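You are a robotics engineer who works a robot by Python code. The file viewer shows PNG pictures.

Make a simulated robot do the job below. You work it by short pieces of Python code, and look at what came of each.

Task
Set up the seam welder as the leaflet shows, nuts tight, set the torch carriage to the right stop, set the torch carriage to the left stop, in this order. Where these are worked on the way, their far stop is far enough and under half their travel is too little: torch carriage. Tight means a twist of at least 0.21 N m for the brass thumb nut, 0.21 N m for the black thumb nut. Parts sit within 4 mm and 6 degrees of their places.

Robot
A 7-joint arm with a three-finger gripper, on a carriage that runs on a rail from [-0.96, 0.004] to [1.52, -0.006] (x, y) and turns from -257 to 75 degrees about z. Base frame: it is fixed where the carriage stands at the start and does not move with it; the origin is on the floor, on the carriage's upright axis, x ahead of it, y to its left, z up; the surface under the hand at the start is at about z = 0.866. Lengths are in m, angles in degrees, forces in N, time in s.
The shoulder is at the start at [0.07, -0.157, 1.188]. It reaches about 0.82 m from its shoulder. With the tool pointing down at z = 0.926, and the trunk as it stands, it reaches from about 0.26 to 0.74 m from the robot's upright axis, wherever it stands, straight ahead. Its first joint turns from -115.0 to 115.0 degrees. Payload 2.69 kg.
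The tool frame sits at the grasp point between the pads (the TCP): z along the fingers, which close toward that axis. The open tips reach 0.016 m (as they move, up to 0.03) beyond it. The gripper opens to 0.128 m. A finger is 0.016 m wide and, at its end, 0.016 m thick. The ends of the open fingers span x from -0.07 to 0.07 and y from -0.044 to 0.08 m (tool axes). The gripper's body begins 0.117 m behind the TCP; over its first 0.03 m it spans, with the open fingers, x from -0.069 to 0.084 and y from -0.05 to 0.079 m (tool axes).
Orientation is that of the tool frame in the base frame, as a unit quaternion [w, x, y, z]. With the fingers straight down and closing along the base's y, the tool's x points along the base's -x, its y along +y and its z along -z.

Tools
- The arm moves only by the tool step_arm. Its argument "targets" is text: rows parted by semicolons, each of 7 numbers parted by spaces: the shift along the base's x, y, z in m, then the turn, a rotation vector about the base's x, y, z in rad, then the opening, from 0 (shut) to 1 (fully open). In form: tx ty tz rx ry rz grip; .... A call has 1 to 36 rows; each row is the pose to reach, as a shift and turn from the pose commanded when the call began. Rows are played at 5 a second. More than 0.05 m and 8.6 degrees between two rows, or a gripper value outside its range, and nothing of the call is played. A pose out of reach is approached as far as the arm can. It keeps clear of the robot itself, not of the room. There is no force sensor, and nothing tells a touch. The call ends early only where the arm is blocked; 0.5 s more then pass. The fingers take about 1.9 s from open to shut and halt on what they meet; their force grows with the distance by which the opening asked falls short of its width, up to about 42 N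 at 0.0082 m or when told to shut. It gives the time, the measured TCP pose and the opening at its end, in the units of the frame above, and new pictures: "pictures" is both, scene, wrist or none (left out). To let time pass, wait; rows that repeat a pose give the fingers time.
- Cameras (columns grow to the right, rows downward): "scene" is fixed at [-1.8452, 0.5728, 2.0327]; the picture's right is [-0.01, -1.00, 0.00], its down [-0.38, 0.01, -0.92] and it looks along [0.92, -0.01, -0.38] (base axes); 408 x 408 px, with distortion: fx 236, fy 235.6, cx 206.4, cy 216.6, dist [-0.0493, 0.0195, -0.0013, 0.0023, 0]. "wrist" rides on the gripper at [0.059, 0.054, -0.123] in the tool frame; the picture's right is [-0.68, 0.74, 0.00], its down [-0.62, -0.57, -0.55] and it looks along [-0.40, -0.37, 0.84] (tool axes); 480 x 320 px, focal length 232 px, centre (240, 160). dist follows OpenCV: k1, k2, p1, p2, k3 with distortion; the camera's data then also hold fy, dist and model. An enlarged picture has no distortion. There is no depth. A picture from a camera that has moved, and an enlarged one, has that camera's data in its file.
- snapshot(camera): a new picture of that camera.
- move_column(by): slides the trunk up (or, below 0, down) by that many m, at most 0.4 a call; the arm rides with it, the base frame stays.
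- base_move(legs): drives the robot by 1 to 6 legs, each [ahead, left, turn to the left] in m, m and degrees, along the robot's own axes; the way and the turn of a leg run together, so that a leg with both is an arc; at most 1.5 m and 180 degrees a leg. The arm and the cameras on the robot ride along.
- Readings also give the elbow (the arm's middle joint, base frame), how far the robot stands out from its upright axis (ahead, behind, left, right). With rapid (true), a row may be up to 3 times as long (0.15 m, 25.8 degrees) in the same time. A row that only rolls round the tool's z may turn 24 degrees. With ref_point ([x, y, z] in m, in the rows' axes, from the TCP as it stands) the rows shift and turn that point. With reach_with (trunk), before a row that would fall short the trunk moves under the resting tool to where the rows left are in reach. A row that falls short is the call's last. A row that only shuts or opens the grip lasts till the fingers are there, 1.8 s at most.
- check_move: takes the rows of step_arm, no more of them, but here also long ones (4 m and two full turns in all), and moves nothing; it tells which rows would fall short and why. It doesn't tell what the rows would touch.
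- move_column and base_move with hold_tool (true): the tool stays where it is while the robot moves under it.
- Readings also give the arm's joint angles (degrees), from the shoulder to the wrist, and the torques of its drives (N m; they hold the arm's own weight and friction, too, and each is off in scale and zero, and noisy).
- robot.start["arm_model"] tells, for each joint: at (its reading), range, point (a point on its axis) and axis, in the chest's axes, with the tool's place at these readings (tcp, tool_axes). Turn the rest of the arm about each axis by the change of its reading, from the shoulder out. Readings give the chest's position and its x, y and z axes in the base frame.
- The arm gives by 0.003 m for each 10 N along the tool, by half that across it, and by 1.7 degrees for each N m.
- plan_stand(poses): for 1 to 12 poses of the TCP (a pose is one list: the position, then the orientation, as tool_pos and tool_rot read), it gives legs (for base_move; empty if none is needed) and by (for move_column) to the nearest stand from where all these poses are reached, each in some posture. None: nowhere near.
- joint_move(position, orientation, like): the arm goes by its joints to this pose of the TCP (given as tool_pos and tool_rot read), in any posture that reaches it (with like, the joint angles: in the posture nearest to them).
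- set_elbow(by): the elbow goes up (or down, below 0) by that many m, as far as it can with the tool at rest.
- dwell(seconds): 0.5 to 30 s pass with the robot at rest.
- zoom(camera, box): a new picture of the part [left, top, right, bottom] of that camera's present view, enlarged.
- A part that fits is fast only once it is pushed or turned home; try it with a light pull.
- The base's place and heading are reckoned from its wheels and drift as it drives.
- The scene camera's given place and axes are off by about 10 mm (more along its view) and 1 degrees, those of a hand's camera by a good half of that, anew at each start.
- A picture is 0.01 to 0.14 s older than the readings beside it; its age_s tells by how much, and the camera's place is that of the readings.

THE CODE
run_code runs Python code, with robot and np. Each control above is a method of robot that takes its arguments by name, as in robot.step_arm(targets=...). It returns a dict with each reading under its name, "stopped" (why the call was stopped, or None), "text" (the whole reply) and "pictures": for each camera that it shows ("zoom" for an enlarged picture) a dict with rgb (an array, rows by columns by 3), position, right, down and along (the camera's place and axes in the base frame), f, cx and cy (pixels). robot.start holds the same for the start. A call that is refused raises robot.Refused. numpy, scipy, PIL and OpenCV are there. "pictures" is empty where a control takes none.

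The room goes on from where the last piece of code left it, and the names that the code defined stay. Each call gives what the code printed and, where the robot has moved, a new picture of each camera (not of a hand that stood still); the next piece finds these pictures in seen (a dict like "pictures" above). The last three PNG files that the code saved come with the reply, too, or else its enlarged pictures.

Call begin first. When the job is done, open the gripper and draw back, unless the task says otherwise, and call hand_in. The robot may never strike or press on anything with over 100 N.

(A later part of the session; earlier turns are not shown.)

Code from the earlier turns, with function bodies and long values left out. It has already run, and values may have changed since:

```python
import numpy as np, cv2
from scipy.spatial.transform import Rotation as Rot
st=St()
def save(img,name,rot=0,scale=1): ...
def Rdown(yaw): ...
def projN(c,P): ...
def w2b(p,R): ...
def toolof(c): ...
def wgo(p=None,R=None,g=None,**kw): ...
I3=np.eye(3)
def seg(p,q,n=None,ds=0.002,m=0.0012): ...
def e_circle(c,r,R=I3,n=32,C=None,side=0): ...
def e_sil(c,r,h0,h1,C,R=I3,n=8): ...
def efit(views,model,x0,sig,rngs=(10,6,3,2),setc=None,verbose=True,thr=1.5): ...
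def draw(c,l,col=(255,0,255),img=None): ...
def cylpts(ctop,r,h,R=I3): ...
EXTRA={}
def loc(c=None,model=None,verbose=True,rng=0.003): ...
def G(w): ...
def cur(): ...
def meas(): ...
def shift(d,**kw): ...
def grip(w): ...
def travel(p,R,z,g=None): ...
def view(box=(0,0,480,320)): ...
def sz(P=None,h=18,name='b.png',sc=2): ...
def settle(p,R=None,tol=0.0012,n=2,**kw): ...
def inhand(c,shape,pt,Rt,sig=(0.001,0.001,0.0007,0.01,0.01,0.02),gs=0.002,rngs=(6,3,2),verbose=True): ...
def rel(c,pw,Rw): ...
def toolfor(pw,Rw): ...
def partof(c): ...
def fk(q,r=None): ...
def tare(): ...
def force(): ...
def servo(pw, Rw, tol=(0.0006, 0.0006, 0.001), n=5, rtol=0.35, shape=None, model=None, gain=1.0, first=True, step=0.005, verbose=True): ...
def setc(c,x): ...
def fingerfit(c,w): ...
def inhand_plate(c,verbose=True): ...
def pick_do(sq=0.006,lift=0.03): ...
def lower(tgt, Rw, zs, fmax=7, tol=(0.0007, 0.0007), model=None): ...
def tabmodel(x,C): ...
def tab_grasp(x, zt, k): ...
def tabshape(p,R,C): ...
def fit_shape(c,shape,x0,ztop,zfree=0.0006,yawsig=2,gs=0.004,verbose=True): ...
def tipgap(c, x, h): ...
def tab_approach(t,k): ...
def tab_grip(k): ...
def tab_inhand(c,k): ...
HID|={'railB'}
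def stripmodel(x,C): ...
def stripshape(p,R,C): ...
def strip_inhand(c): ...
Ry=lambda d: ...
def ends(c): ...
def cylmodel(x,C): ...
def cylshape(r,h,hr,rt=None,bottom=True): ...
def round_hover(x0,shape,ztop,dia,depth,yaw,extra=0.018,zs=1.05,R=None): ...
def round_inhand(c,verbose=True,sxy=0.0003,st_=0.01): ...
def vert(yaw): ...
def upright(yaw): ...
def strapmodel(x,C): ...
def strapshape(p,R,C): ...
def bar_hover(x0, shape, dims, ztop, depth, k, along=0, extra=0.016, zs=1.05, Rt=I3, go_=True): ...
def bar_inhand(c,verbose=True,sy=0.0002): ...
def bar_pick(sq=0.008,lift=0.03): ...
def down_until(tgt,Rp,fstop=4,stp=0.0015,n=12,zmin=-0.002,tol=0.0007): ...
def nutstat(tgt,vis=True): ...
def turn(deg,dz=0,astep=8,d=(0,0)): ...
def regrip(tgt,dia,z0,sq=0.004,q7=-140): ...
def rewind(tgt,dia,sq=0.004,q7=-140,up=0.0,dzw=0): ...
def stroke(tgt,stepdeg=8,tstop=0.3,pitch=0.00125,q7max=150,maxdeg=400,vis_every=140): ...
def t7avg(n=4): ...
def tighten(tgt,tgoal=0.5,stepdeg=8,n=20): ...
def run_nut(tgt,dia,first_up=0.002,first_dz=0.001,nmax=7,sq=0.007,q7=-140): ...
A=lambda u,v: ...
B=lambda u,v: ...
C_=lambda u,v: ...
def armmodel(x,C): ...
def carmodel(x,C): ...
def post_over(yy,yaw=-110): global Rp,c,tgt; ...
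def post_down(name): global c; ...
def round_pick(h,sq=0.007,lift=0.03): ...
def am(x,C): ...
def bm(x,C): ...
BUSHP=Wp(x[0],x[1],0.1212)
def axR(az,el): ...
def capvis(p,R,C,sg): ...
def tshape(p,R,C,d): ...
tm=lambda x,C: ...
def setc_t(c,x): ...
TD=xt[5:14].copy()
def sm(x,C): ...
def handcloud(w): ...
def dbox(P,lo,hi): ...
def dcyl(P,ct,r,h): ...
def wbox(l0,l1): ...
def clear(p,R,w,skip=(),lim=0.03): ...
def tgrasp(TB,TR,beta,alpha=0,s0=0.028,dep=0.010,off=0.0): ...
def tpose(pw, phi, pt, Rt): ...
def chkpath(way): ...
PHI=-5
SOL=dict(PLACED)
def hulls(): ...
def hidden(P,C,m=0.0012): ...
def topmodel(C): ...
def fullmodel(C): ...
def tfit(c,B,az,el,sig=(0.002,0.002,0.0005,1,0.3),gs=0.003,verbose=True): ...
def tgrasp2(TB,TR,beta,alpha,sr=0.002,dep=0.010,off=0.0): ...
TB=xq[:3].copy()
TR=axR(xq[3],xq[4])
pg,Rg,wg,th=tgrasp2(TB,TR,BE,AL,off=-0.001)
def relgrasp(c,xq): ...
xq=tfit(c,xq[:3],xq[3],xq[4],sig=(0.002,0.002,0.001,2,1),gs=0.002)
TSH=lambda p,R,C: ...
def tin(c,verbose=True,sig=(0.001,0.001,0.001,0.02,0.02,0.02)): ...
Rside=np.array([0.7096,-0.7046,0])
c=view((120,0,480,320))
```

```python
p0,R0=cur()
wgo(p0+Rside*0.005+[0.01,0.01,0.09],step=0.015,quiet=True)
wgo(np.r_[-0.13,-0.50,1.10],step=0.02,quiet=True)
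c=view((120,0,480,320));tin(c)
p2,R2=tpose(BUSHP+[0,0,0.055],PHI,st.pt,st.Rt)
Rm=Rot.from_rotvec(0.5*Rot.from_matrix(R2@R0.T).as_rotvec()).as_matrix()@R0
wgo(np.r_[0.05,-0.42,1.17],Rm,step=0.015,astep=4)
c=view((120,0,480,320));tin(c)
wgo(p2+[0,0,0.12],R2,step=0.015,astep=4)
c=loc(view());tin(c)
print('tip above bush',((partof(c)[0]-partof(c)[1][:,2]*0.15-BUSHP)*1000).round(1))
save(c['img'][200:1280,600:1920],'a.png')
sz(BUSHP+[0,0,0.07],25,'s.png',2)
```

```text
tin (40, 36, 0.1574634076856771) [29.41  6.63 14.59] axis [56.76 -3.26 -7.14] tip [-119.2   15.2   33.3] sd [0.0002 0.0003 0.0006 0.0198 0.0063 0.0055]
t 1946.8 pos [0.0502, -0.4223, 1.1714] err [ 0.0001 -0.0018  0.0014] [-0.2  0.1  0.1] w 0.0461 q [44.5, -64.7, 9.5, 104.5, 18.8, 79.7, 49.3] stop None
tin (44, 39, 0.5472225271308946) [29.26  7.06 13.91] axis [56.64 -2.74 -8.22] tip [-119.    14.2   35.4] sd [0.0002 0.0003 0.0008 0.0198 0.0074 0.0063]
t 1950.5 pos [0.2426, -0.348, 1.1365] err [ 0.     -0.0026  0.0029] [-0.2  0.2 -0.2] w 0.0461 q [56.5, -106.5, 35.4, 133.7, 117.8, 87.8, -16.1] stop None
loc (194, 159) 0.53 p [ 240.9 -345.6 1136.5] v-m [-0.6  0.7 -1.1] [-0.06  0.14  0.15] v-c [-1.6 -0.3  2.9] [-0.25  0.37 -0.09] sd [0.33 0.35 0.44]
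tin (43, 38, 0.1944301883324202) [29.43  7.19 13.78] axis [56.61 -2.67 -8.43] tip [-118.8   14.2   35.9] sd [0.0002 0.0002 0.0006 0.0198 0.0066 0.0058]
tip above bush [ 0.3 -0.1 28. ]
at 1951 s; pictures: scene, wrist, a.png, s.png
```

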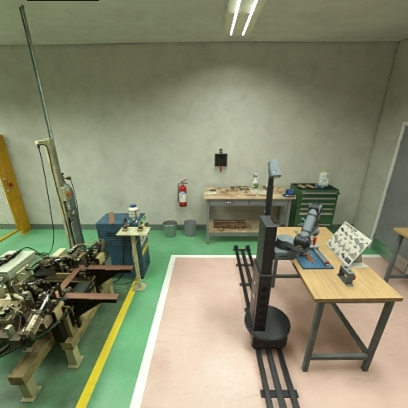

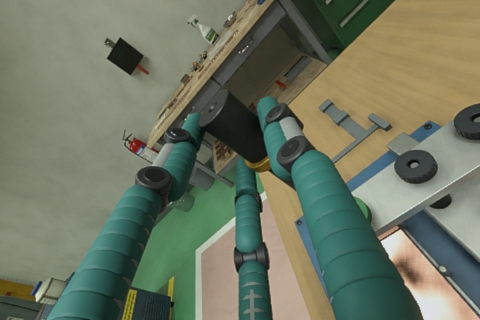

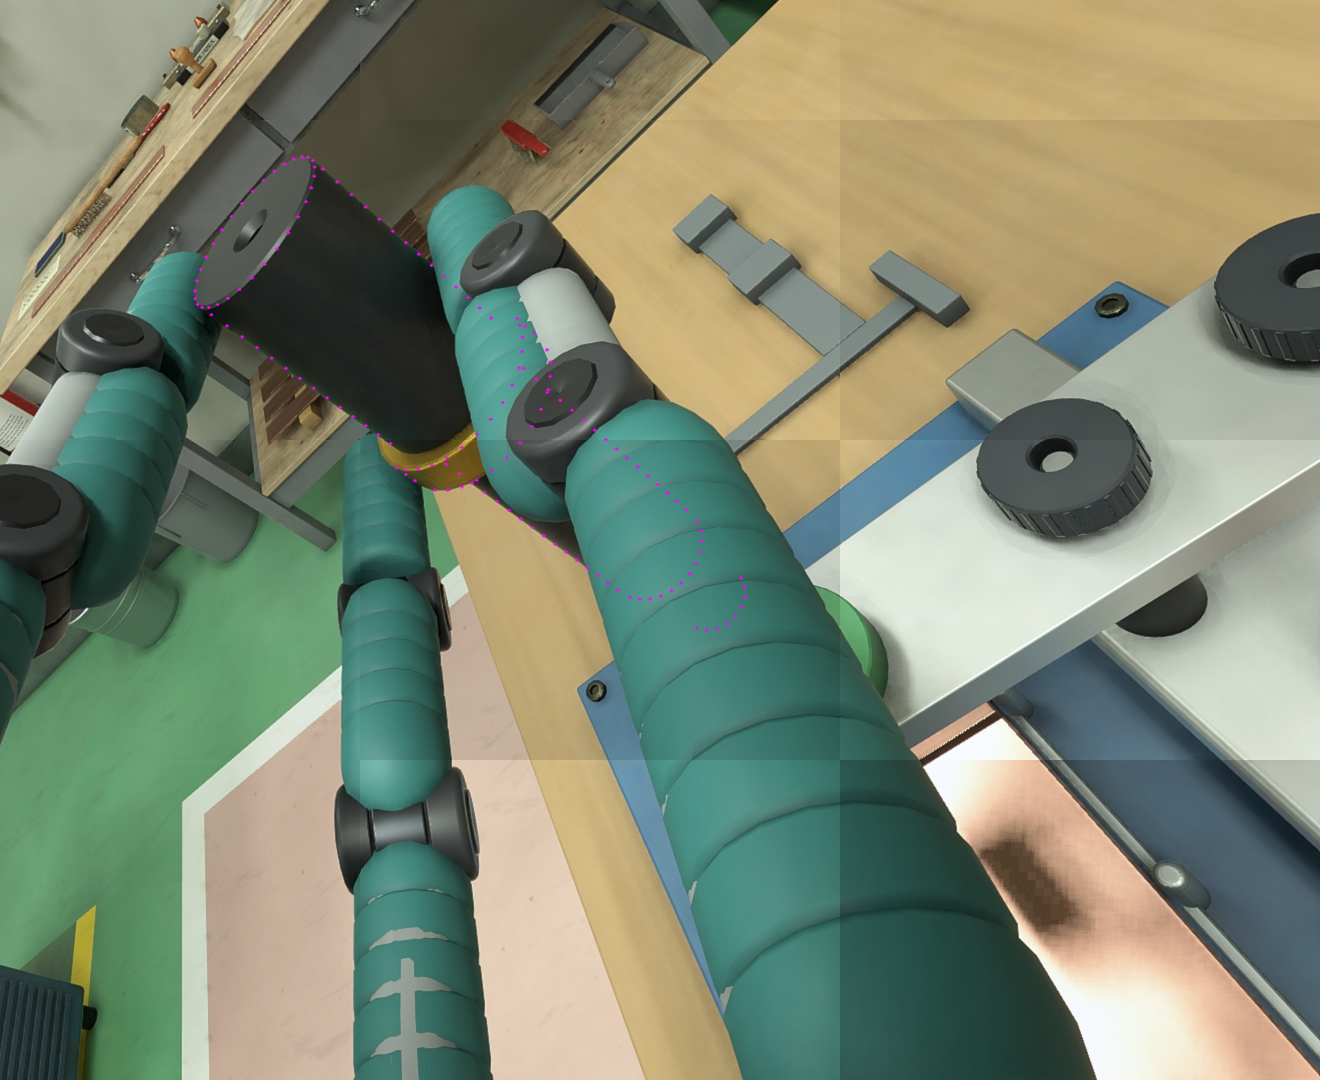

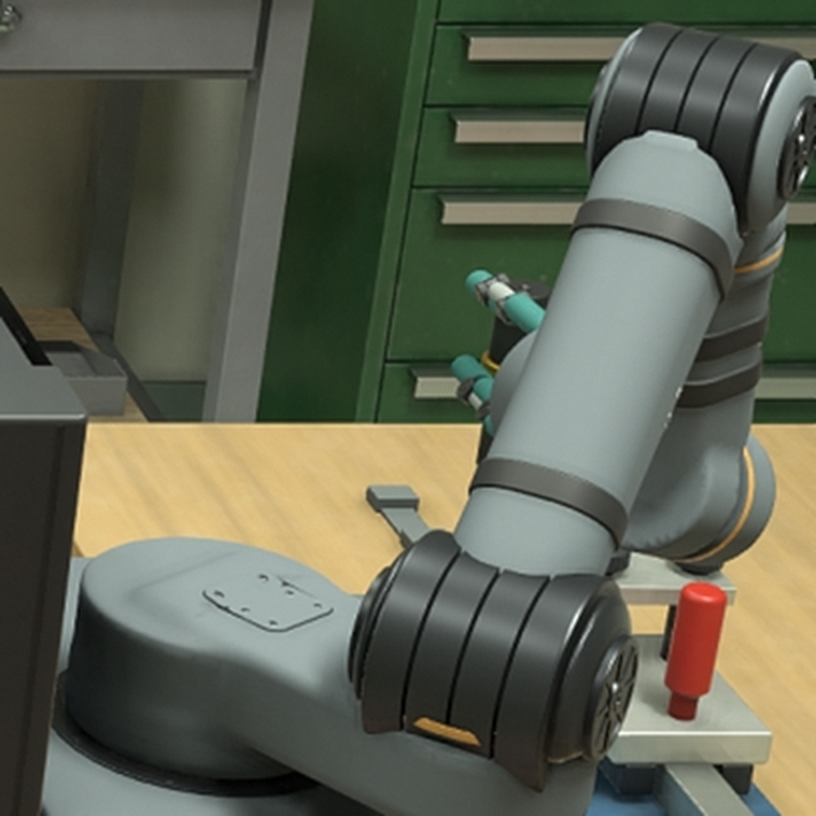

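```python
def forceat(P):
    p,R,pts,axs=fk(st.r['joint angles']);Pb=w2b(P,I3)[0]
    J=np.cross(axs,Pb-pts);d=np.array(st.r['joint torques'])-st.tq0
    wt=np.array([1/.3,1/.3,1/.5,1/.4,1/.15,1/.15,1/.15])
    return -np.linalg.lstsq(J*wt[:,None],d*wt,rcond=None)[0]
def tstat(c):
    pp,RR=partof(c);ax=RR[:,2];t=(pp[2]-BUSHP[2])/ax[2];e=pp-ax*t-BUSHP
    gap=pp[2]-0.055-BUSHP[2];F=forceat(BUSHP)
    pt_,Rt_=toolof(c);pc,Rc=cur()
    print('gap %.1f'%(gap*1000),'xy',(e[:2]*1000).round(2),'tilt',np.degrees(ax[:2]).round(2),'bias',((pt_-pc)*1000).round(1),(Rot.from_matrix(Rt_@Rc.T).as_rotvec()*57.3).round(1),'F',F.round(1),'n',efit.info[1])
    return gap,e,ax,F
p2,R2=tpose(BUSHP+[0,0,0.055+0.100],PHI,st.pt,st.Rt)
pt_,Rt_=toolof(c);pc,Rc=cur();st.Rb=Rt_@Rc.T;st.bias=pt_-pc
wgo(p2-st.bias,st.Rb.T@R2,step=0.008,quiet=True)
c=loc(view(),verbose=False);tare();gap,e,ax,F=tstat(c)
for i in range(10):
    d=np.r_[np.where(np.abs(e[:2])>0.0005,-np.clip(e[:2],-0.0015,0.0015),0),-0.004]
    shift(d,step=0.003);c=loc(view(),verbose=False);gap,e,ax,F=tstat(c)
    if F[2]>5 or np.abs(F[:2]).max()>5: break
pt0,Rt0=st.pt.copy(),st.Rt.copy();tin(c)
save(c['img'][200:1280,600:1920],'a.png',scale=0.8)
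```

```text
gap 98.6 xy [0.9  1.23] tilt [-0.41 -0.34] bias [-1.6  0.2  1.5] [ 0.1 -0.  -0.1] F [-0. -0. -0.] n 182
gap 94.5 xy [ 0.34 -0.23] tilt [-0.41 -0.33] bias [-1.3 -0.   1.4] [ 0.1 -0.  -0.1] F [-0.2 -0.1 -0.1] n 185
gap 89.9 xy [ 0.93 -0.81] tilt [-0.4  -0.31] bias [-0.6 -0.5  0.8] [ 0.1 -0.  -0.2] F [ 0.7 -0.1 -0.4] n 176
gap 86.1 xy [-0.24  1.01] tilt [-0.39 -0.29] bias [-0.8  0.6  1. ] [ 0.  -0.  -0.2] F [ 1.1 -0.2 -0.5] n 186
gap 81.9 xy [0.26 0.63] tilt [-0.4  -0.29] bias [-0.3  1.2  0.8] [ 0.  -0.  -0.2] F [ 1.4 -0.3 -0.7] n 177
gap 78.0 xy [ 0.19 -0.32] tilt [-0.42 -0.25] bias [-0.4  1.   0.9] [ 0.  -0.1 -0.2] F [ 1.3 -0.4 -0.8] n 189
gap 74.4 xy [-1.31 -0.48] tilt [-0.04 -0.28] bias [-1.2  0.8  1.4] [ 0.   0.3 -0.1] F [ 2.1 -0.7 -0.8] n 191
gap 70.3 xy [-0.1  -0.43] tilt [-0.14 -0.22] bias [-1.4  1.   1.2] [-0.   0.2 -0.2] F [ 2.1 -0.9 -1. ] n 166
gap 65.9 xy [ 0.34 -0.81] tilt [ 0.09 -0.28] bias [-0.6  0.5  0.9] [ 0.   0.5 -0.1] F [ 1.6 -1.  -1.1] n 191
gap 62.5 xy [ 0.85 -0.09] tilt [ 0.04 -0.29] bias [-0.2  0.4  1.5] [ 0.   0.4 -0.1] F [ 2.1 -1.  -1.1] n 184
gap 58.4 xy [-0.14  0.5 ] tilt [-0.23 -0.29] bias [-0.8  1.   1.4] [ 0.   0.1 -0. ] F [ 2.7 -0.8 -0.5] n 178
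tin (46, 42, 0.24988428151090392) [29.42  7.16 13.7 ] axis [56.6  -2.69 -8.46] tip [-118.8   14.2   35.8] sd [0.0001 0.0002 0.0006 0.0198 0.0061 0.0064]
at 1966 s; pictures: scene, wrist, a.png
```

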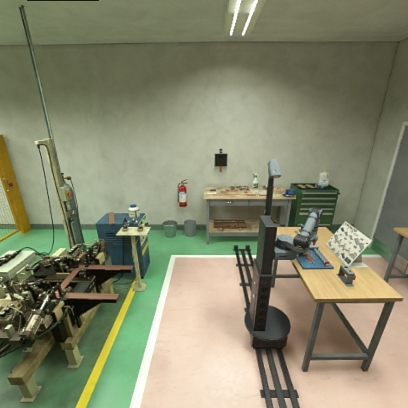

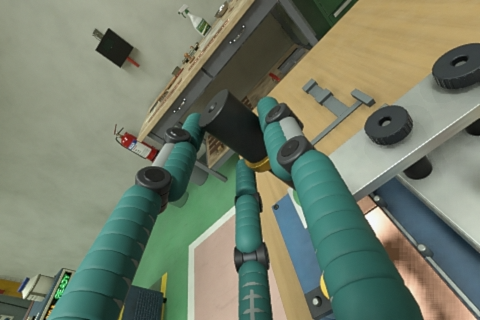

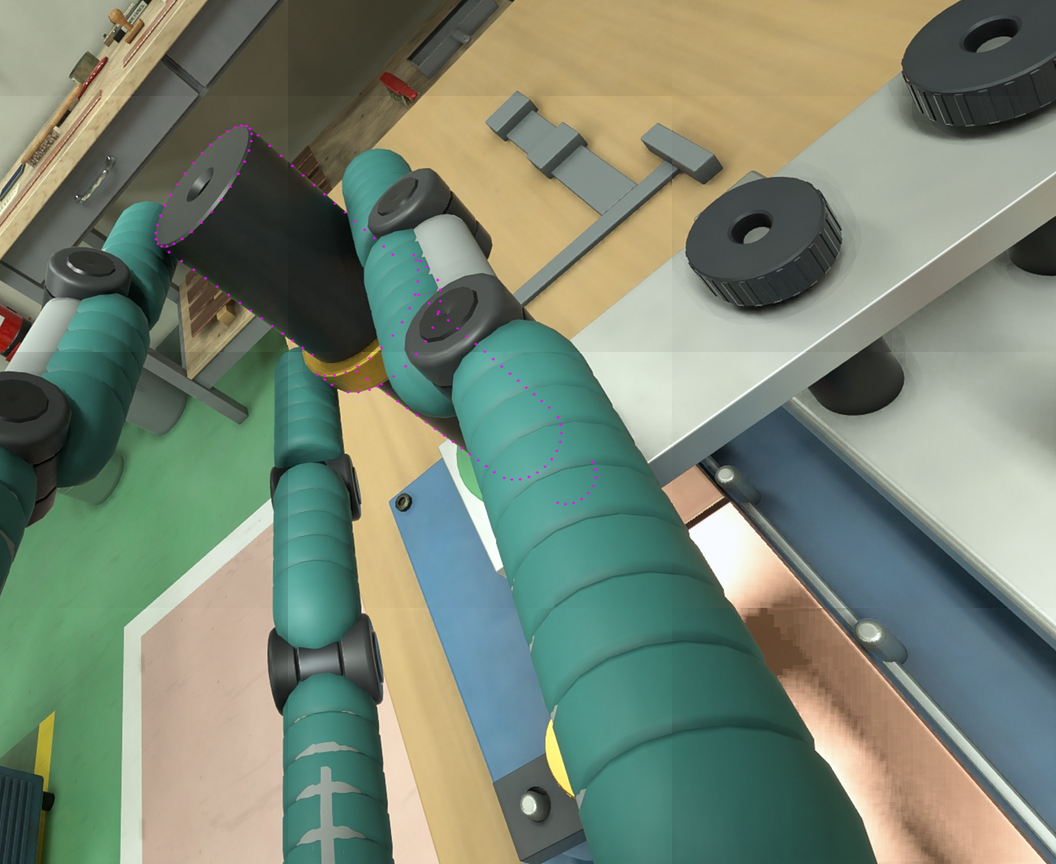

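```python
for i in range(14):
    d=np.r_[np.where(np.abs(e[:2])>0.0005,-np.clip(e[:2],-0.001,0.001),0),-min(0.005,max(gap-0.0105,0.001))]
    shift(d,step=0.003);c=loc(view(),verbose=False);gap,e,ax,F=tstat(c)
    if F[2]>4 or np.abs(F[:2]).max()>8 or gap<0.0115: break
tin(c)
print(clear(*toolof(c),0.046),clear(*toolof(c),0.056))
save(c['img'][200:1280,600:1920],'a.png',scale=0.8)
```

```text
gap 52.4 xy [-0.24 -0.39] tilt [-0.25 -0.38] bias [-0.8 -0.   0.3] [0.2 0.1 0. ] F [ 4.5 -0.7 -1.9] n 191
gap 47.7 xy [-0.18  0.36] tilt [-0.19 -0.2 ] bias [-0.6  1.   0.7] [-0.   0.2 -0.2] F [ 2.5 -1.1 -1.4] n 163
gap 42.8 xy [-0.12  0.67] tilt [-0.11 -0.33] bias [-0.4  1.2  0.8] [ 0.1  0.3 -0.2] F [ 2.8 -1.3 -1.3] n 171
gap 37.1 xy [-0.32  0.03] tilt [-0.02 -0.32] bias [-0.6  1.3  0.1] [ 0.1  0.4 -0.1] F [ 2.3 -0.9 -0.7] n 177
gap 32.6 xy [-0.33 -0.11] tilt [-0.11 -0.37] bias [-0.6  1.1  0.6] [ 0.2  0.3 -0.1] F [ 3.5 -1.1 -1.2] n 167
gap 27.0 xy [-0.03 -0.79] tilt [-0.01 -0.25] bias [-0.2  0.6 -0. ] [ 0.   0.4 -0.1] F [ 3.4 -1.5 -1.8] n 181
gap 23.0 xy [-0.69 -0.01] tilt [-0.09 -0.2 ] bias [-1.   0.6  0.9] [-0.   0.3 -0.1] F [ 2.4 -1.7 -0.9] n 179
gap 18.2 xy [-0.39 -0.26] tilt [-0.13 -0.27] bias [-1.4  0.3  1.1] [ 0.1  0.3 -0.1] F [ 3.4 -1.9 -1.7] n 167
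gap 13.0 xy [-0.05 -0.51] tilt [-0.02 -0.25] bias [-1.   0.1  1. ] [ 0.   0.4 -0.1] F [ 3.8 -1.9 -1.5] n 163
gap 10.0 xy [-0.56  0.24] tilt [-0.02 -0.29] bias [-1.5  0.4  0.5] [ 0.1  0.4 -0.1] F [ 3.6 -2.1 -1.7] n 158
tin (44, 42, 0.24905112940267377) [29.48  7.26 13.38] axis [56.61 -2.68 -8.41] tip [-118.7   14.3   35.4] sd [0.0001 0.0002 0.0006 0.0198 0.0064 0.0083]
{'arm': (np.float64(6.8), 1), 'bush': (np.float64(2.2), 1)} {'arm': (np.float64(4.7), 1), 'bush': (np.float64(1.0), 1)}
at 1978 s; pictures: scene, wrist, a.png
```

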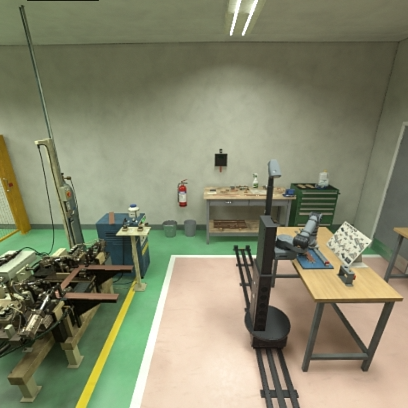

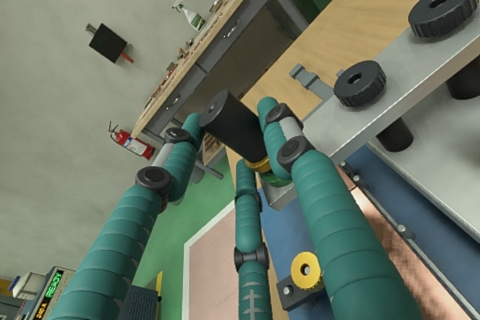

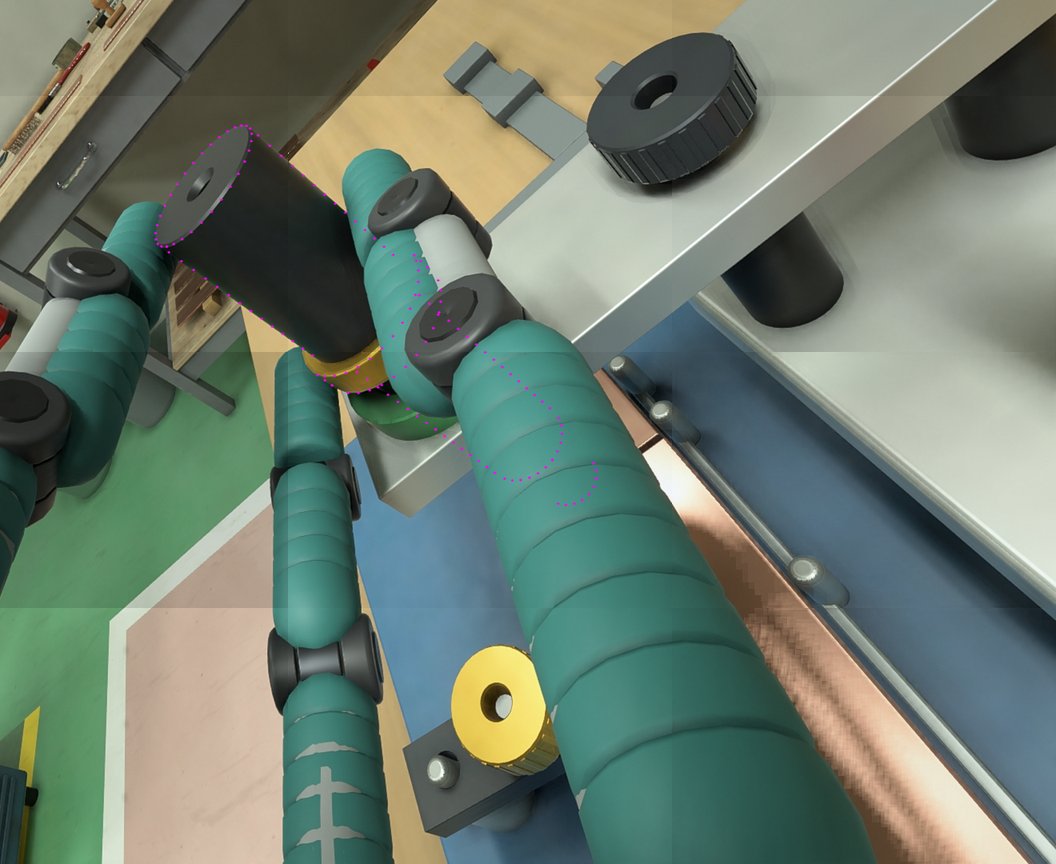

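```python
grip(0.0425);grip(0.0465);grip(0.051)
c=view((120,0,480,320));save(c['rgb'][200:1000,100:1000],'b.png',scale=0.7)
grip(0.057)
st.held=None
c=loc(view());print(forceat(BUSHP).round(1))
img=draw(c,TSH(BUSHP+[0,0,0.055],I3,c['position']))
save(img[200:1000,600:1500],'a.png')
```

```text
grip asked 42.5 reads 46.1
grip asked 46.5 reads 46.9
grip asked 51.0 reads 50.4
grip asked 57.0 reads 56.3
loc (181, 137) 0.47 p [ 241.9 -345.4 1024.1] v-m [-1.3 -0.4 -0.9] [-0.03  0.06  0.03] v-c [-1.8 -0.   0.8] [-0.35 -0.05 -0.08] sd [0.24 0.16 0.2 ]
[ 2.9 -1.9  1.7]
at 1984 s; pictures: scene, wrist, b.png, a.png
```

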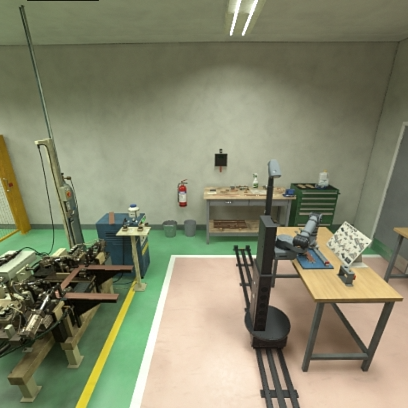

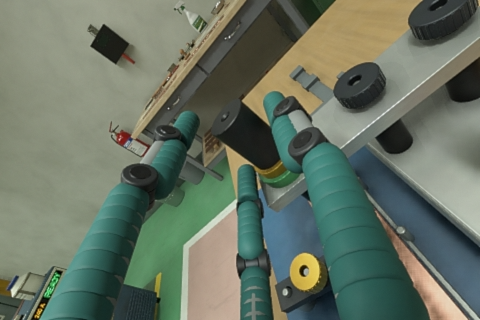

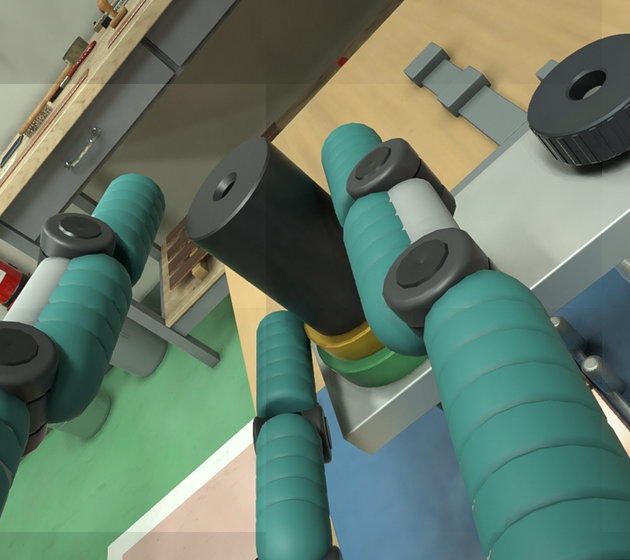

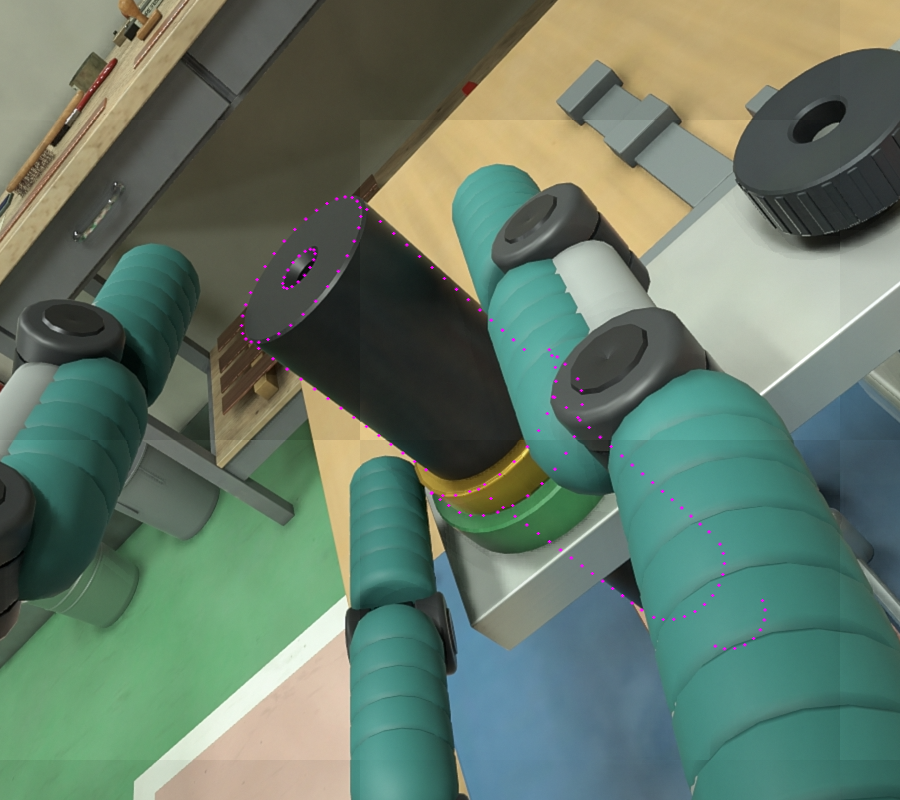

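```python
p0,R0=cur()
shift(-R0[:,2]*0.006+[0,0,0.003],step=0.003);shift(-R0[:,2]*0.035+[0,0,0.004],step=0.01)
shift([0.0,0,0.12],step=0.02)
TT=BUSHP+[0,0,0.055]
Rd=Rdown(-120);Rm=Rot.from_rotvec(0.5*Rot.from_matrix(Rd@R0.T).as_rotvec()).as_matrix()@R0
wgo(np.r_[0.19,-0.38,1.17],Rm)
wgo(TT+[0,0,0.09],Rd,g=G(0.06))
SOL['torch']=cylpts(TT,0.0147,0.047,I3);SOL['ring']=cylpts(TT-[0,0,0.047],0.0178,0.008,I3);SOL['tlow']=cylpts(TT-[0,0,0.055],0.0117,0.09,I3);HID.add('bore')
cs=[]
for yaw in (-120,-60,-180):
    wgo(TT+[0,0,0.06],Rdown(yaw),quiet=True)
    c=loc(view());cs.append(c)
def ttm(x,C):
    R=Rot.from_rotvec([x[3],x[4],0]).as_matrix()
    return e_circle(x[:3],x[5],R,40)+e_circle(x[:3],x[6],R,20)+e_sil(x[:3],0.0147,-0.045,-0.002,C,R,12)+e_circle(x[:3]-R[:,2]*0.047,0.0178,R,32,C,1)
x=efit(cs,ttm,np.r_[TT,0,0,0.0146,0.004],[0.002,0.002,0.002,0.02,0.02,0.001,0.001],rngs=(6,4,2))
print(x.round(4),((x[:3]-TT)*1000).round(2),efit.sd.round(4))
ims=[]
for c in cs:
    img=draw(c,ttm(x,c['position']));u=projN(c,np.array([TT]))[0].astype(int)
    ims.append(img[max(0,u[1]-200):u[1]+100,u[0]-150:u[0]+150])
save(np.concatenate(ims,1),'a.png',scale=1.8)
```

```text
t 1990.2 pos [0.1923, -0.3781, 1.1707] err [0.0022 0.0021 0.0007] [-0.1  0.1 -0.1] w 0.0567 q [32.5, -73.8, 10.8, 105.9, 32.4, 62.2, 56.1] stop None
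t 1993.0 pos [0.2581, -0.3549, 1.1312] err [-0.0018  0.0003  0.0007] [-0.1 -0.2 -0.1] w 0.0594 q [-5.4, -63.4, 23.5, 78.3, -27.9, 93.3, 70.7] stop None
loc (489, 426) 0.31 p [ 261.2 -354.6 1100.8] v-m [ 1.  -0.2 -0.7] [0.09 0.15 0.11] v-c [1.3 0.5 0.3] [-0.05 -0.06  0.01] sd [0.16 0.26 0.23]
loc (542, 470) 0.35 p [ 260.2 -354.4 1101.8] v-m [ 0.2 -1.   1.3] [0.1  0.11 0.06] v-c [0.4 0.7 1.3] [ 0.08 -0.14  0.12] sd [0.19 0.21 0.25]
loc (458, 406) 0.31 p [ 261.8 -354.6 1101.4] v-m [ 0.6  0.7 -0.2] [0.06 0.07 0.07] v-c [2.  0.6 0.9] [0.06 0.07 0.2 ] sd [0.14 0.19 0.22]
edges 265 inl 207 med 0.48
[ 0.2594 -0.3559  1.04   -0.0008  0.0078  0.0146  0.0042] [-0.41 -0.8  -0.52] [0.0001 0.0001 0.0002 0.0042 0.0044 0.0001 0.0001]
at 2001 s; pictures: scene, wrist, a.png
```

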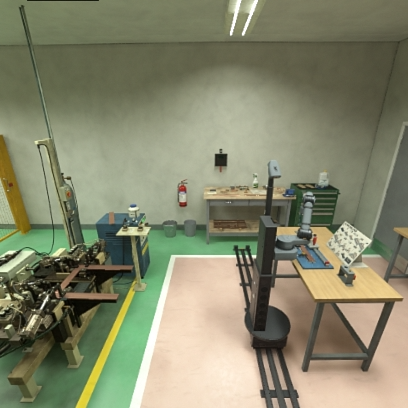

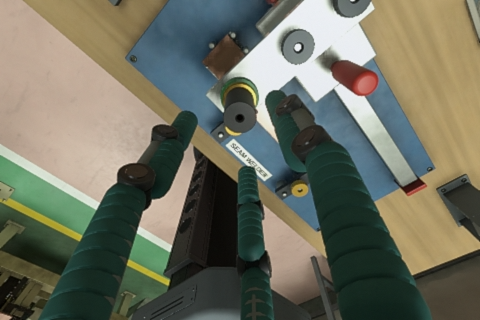

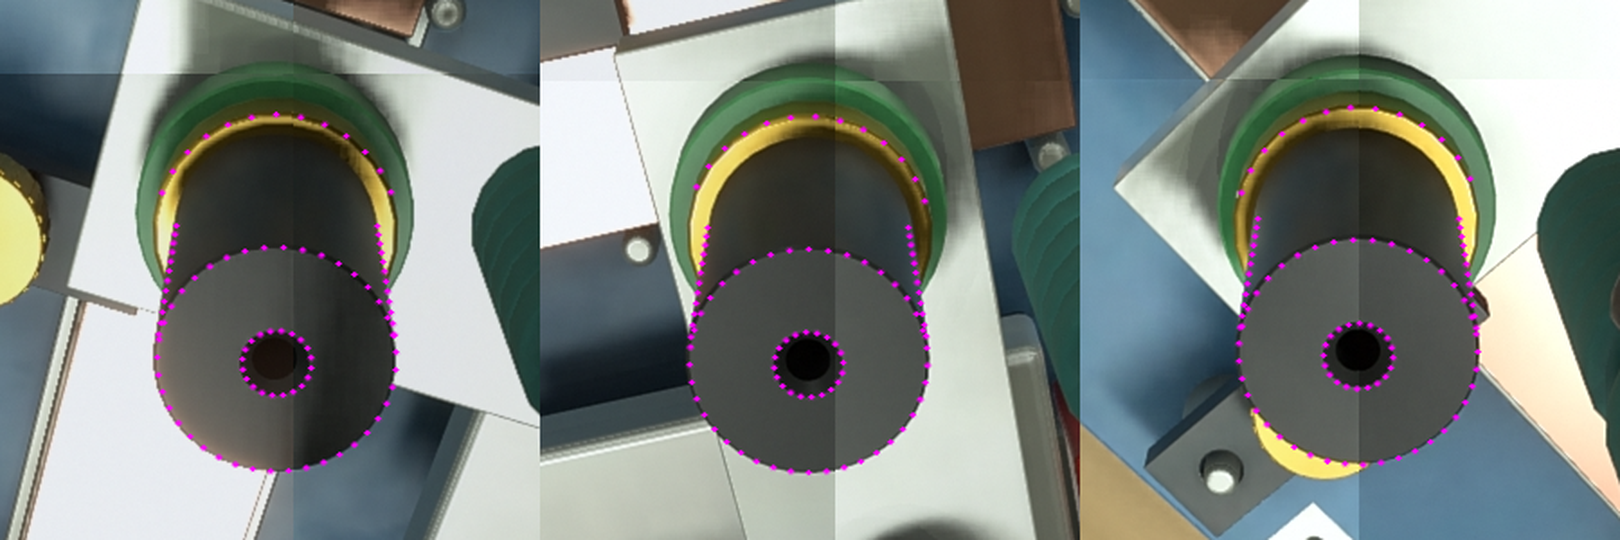

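```python
TT=x[:3].copy()
EXTRA['torch']=lambda C: e_circle(TT,0.0146,I3,32)+e_sil(TT,0.0147,-0.045,-0.002,C,n=8)
def ELEC(p,R,C): return e_sil(p,0.0063,-0.016,-0.002,C,R,10)+e_circle(p-R[:,2]*0.001,0.0063,R,24,C,-1)+e_circle(p-R[:,2]*0.017,0.0063,R,24,C,1)
wgo(TT+[0,0,0.10],Rdown(-100),quiet=True)
round_hover((-0.3143,-0.5276),ELEC,0.970,0.0126,0.013,-100,extra=0.016,zs=1.14)
c=view((200,80,280,160));xe=fit_shape(c,ELEC,st.pk['x'],0.970,zfree=0.001,yawsig=0.01)
u=projN(c,np.array([xe[:3]]))[0].astype(int);save(c['img'][u[1]-130:u[1]+70,u[0]-100:u[0]+100],'b.png',scale=4)
```

```text
t 2008.7 pos [-0.3145, -0.5309, 1.044] err [-0.0005 -0.0022  0.0009] [-0.  -0.2 -0.1] w 0.0594 q [54.8, -44.0, 28.9, 91.5, -19.2, 70.1, -20.4] stop None
fit (40, 40) 0.28 [-314.1 -528.5  970.1] 0.0 sd [0.25 0.19 0.58]
settle meas [-314.8 -528.1 1004.7] err [-0.7  0.4 -0.5] cmd-p [-0.2  0.6 -1.5] q [56.0, -45.6, 32.5, 95.6, -16.2, 60.8, -17.0] tq [0.42, 0.14, -13.0, -4.54, 0.09, -0.11, 0.08]
fit (41, 31) 0.60 [-314.8 -527.8  970.2] -0.0 sd [0.31 0.25 0.59]
fit (43, 33) 0.50 [-314.6 -527.8  970.4] -0.0 sd [0.36 0.31 0.92]
at 2013 s; pictures: scene, wrist, a.png, b.png
```

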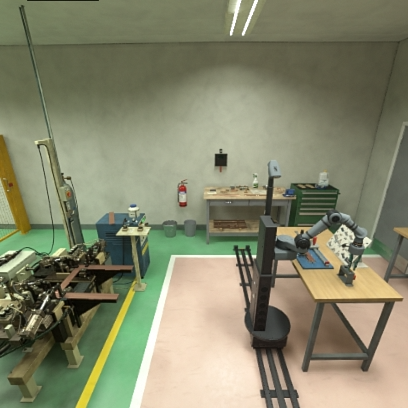

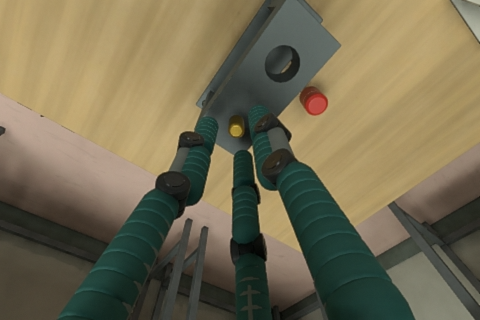

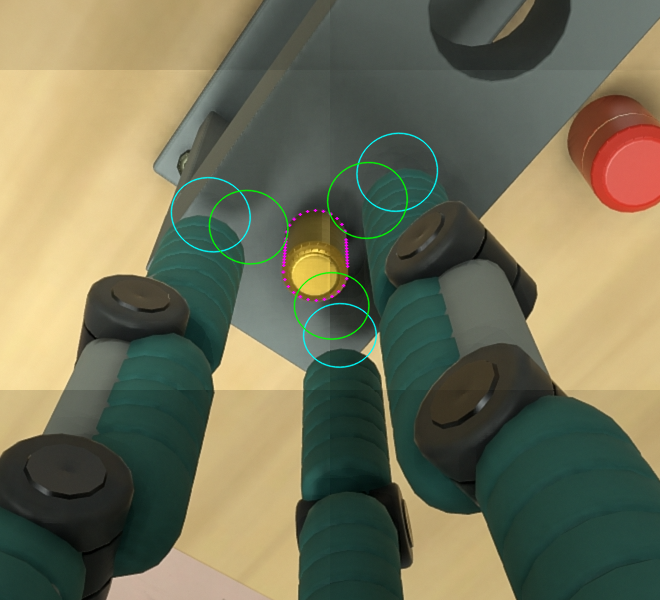

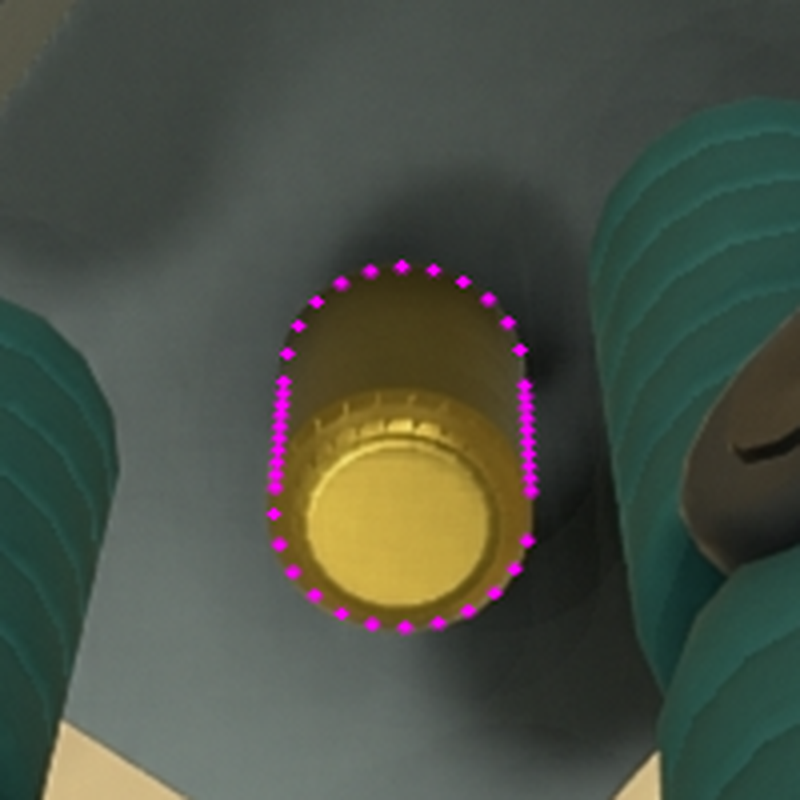

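```python
k=st.pk;x=k['x'];tare()
settle(k['pose'](x),k['R'],step=0.005);print('F',force().round(0))
for i in range(3):
    c=view((200,80,280,160));x1=fit_shape(c,ELEC,x,0.970,0.0015,yawsig=0.01,gs=0.002)
    d=k['pose'](x1)-toolof(c)[0];print('d',(d*1000).round(2))
    if np.abs(d[:2]).max()<0.0006 and abs(d[2])<0.001: break
    shift(np.clip(d,-0.0015,0.0015))
st.pt,st.Rt=rel(c,x1[:3],I3);st.Rt=k['R'].T
grip(0.0126+0.005);grip(0.0126-0.005);print(force().round(1))
for i in range(6):
    shift([0,0,0.010],step=0.004);F=force();print(F.round(1),end=' ')
    if np.abs(F).max()>7: break
c=view((180,60,300,180));save(c['rgb'],'a.png',scale=1.2)
sz(meas()[0]-[0,0,0.04],15,'s.png',2)
```

```text
settle meas [-316.5 -528.   985.5] err [-1.7 -0.2  0.2] cmd-p [-0.8  0.2 -2.2] q [56.5, -46.0, 34.8, 96.9, -14.9, 56.6, -15.9] tq [0.34, 0.29, -13.38, -4.73, -0.04, -0.06, 0.06]
F [ 0. -0. -1.]
fit (38, 31) 0.29 [-315.  -528.2  970.8] -0.0 sd [0.5  0.42 1.18]
d [ 1.61 -0.17  0.46]
fit (38, 30) 0.34 [-313.9 -527.3  970.5] 0.0 sd [0.48 0.38 1.2 ]
d [-0.51 -0.11  0.17]
grip asked 17.6 reads 17.9
grip asked 7.6 reads 12.9
[ 0.2 -0.2 -0. ]
[ 0.  -0.1  0.1] [-0.5  0.   0. ] [-0.2  0.2  0.3] [-0.6  0.5  0.1] [ 0.4  0.1 -0.1] [-0.3  0.3  0.1]
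at 2026 s; pictures: scene, wrist, a.png, s.png
```

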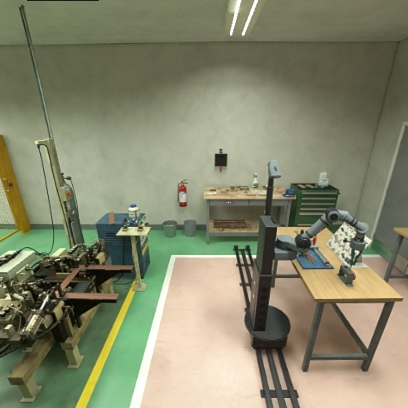

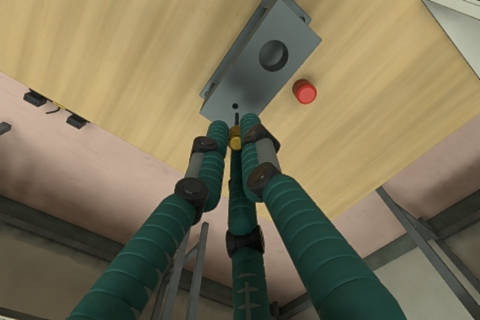

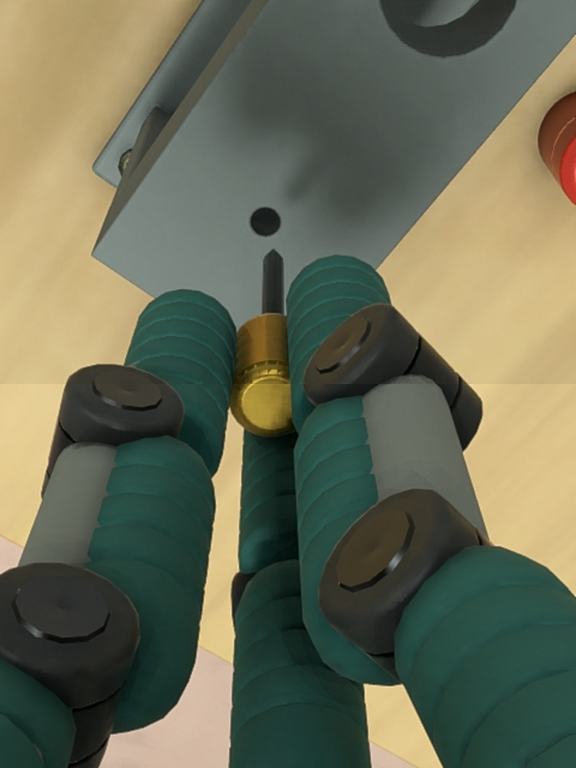

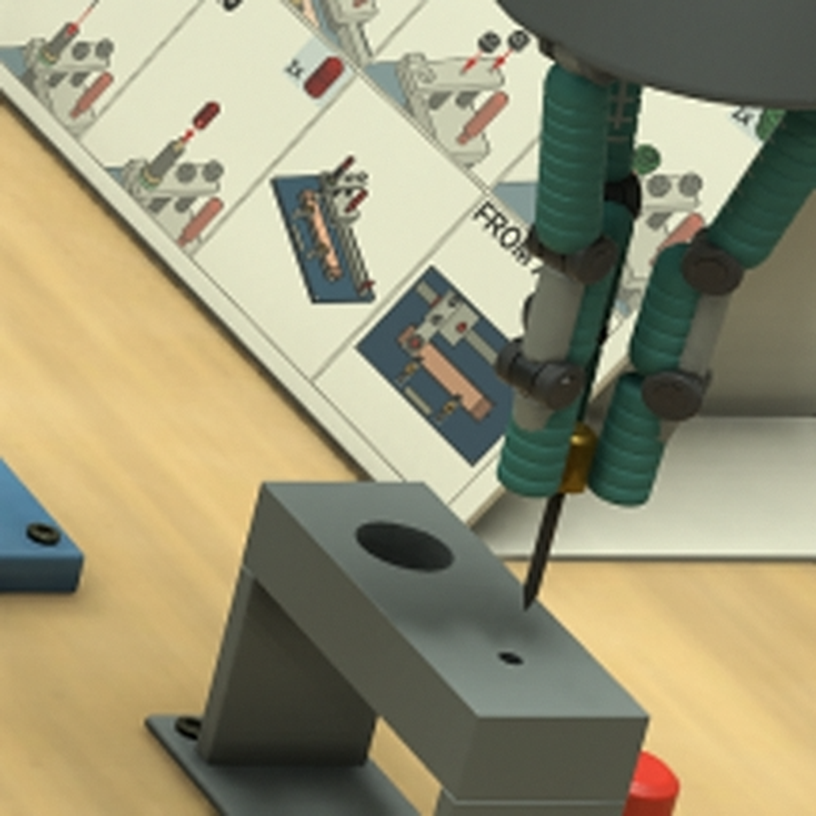

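```python
shift([0,0,0.06],step=0.015)
shift([0.0,0.08,0.0],step=0.02)
def ELEC2(p,R,C,rn=0.002,L=0.060):
    z=R[:,2];o=ELEC(p,R,C)+e_sil(p,rn,-L+0.008,-0.032,C,R,12)+e_circle(p,0.0045,R,16)
    a=e_sil(p,rn,-L+0.0065,-L+0.0066,C,R,2)
    for P,T,v in a:
        Q,Tq=seg(P[0],p-z*L,4,m=0.0012);o.append((Q,Tq,np.ones(4,bool)))
    return o
c=view((200,90,280,170));p,R=toolof(c);c['occ2']=None
def em(x,C): return ELEC2(p+R@x[:3],R@Rot.from_rotvec([x[3],x[4],0]).as_matrix()@st.Rt,C,x[5],x[6])
x=efit([c],em,np.r_[0,0,st.pt[2],0,0,0.002,0.060],[0.0003,0.0003,0.001,0.01,0.01,0.0005,0.003],rngs=(8,5,3,2));print(x.round(4),efit.sd.round(4))
img=draw(c,em(x,c['position']));u=projN(c,np.array([p+R@x[:3]]))[0].astype(int)
save(img[u[1]-160:u[1]+50,u[0]-80:u[0]+80],'a.png',scale=4.5)
```

```text
edges 44 inl 40 med 0.27
[-0.0001 -0.      0.0145 -0.0006  0.0021  0.0019  0.0618] [0.0002 0.0002 0.0006 0.0069 0.0072 0.0001 0.0015]
at 2028 s; pictures: scene, wrist, a.png
```

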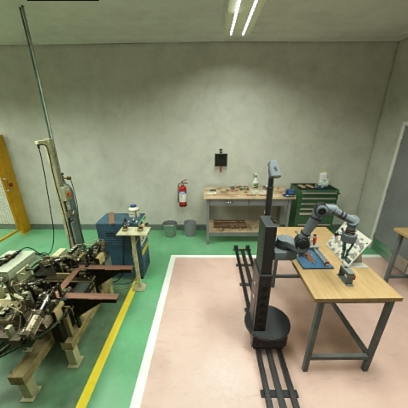

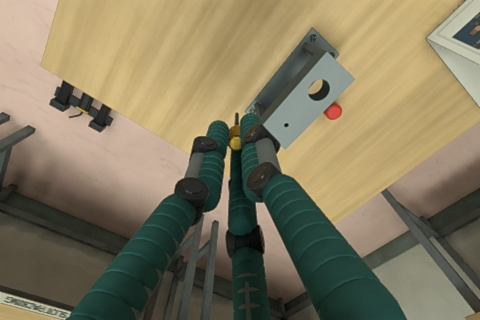

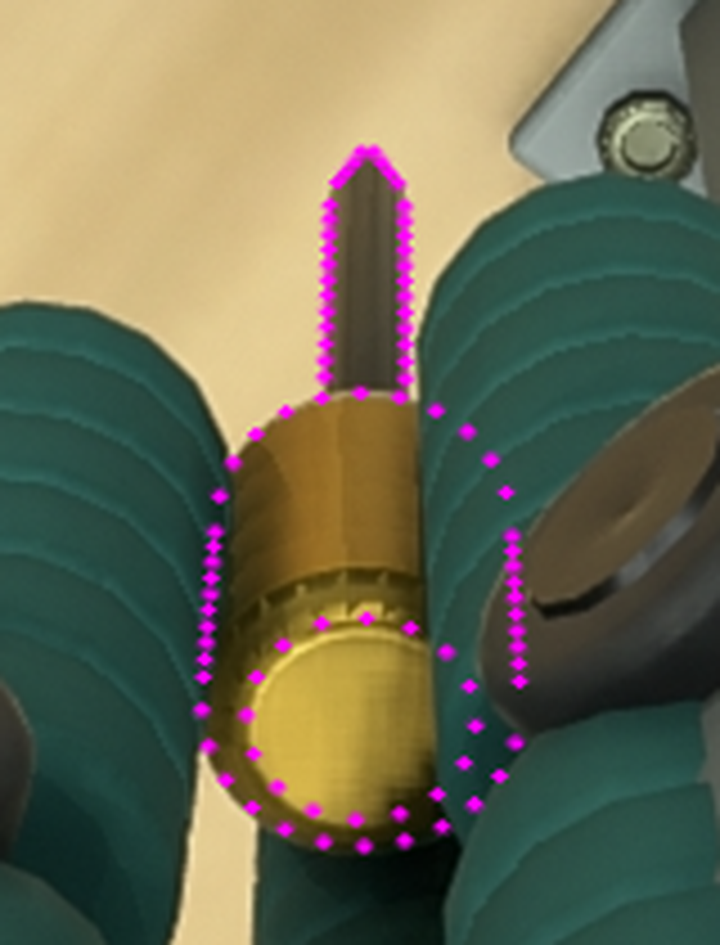

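```python
st.pt=x[:3].copy();st.Rt=Rot.from_rotvec([x[3],x[4],0]).as_matrix()@st.Rt
st.held=np.r_[cylpts(st.pt,0.0063,0.018,st.Rt),cylpts(st.pt-st.Rt[:,2]*0.06,0.002,0.002,st.Rt)]
tgtE=TT+[0,0,0.018]
Rp=upright(-100)
p,R=toolfor(tgtE+[0,0,0.075],Rp);print(p)
travel(p,R,1.16)
st.bias=np.array([0.001,0.002,0.002]);st.Rb=I3
c=servo(tgtE+[0,0,0.050],Rp,tol=(0.0005,0.0005,0.001),rtol=0.25,n=6)
pp,RR=partof(c);print('tip',((pp-RR[:,2]*0.0615-TT)*1000).round(2))
img=draw(c,ELEC2(pp,RR,c['position'])+e_circle(TT,0.0042,I3,20)+e_circle(TT,0.0146,I3,32));u=projN(c,np.array([TT]))[0].astype(int)
save(img[u[1]-120:u[1]+180,u[0]-130:u[0]+130],'a.png',scale=3)
```

```text
[ 0.2595 -0.3559  1.1475]
t 2034.2 pos [0.2617, -0.3556, 1.1477] err [0.0022 0.0004 0.0002] [ 0.1 -0.2 -0.1] w 0.0129 q [-7.9, -60.5, 22.9, 75.7, -29.6, 97.6, 48.4] stop None
 servo 500 sd [0.1 0.2 0.2] off [ 0.19 -1.64 -0.21] [ 0.19 -0.08 -0.01] bias [1.2 0.3 1.8] F [-0.  0. -1.]
 servo 493 sd [0.1 0.2 0.2] off [ 0.27 -0.22  0.7 ] [ 0.19 -0.08 -0.  ] bias [1.3 0.1 2.7] F [-0.  0.  0.]
tip [ 0.35 -0.01  7.2 ]
at 2037 s; pictures: scene, wrist, a.png
```

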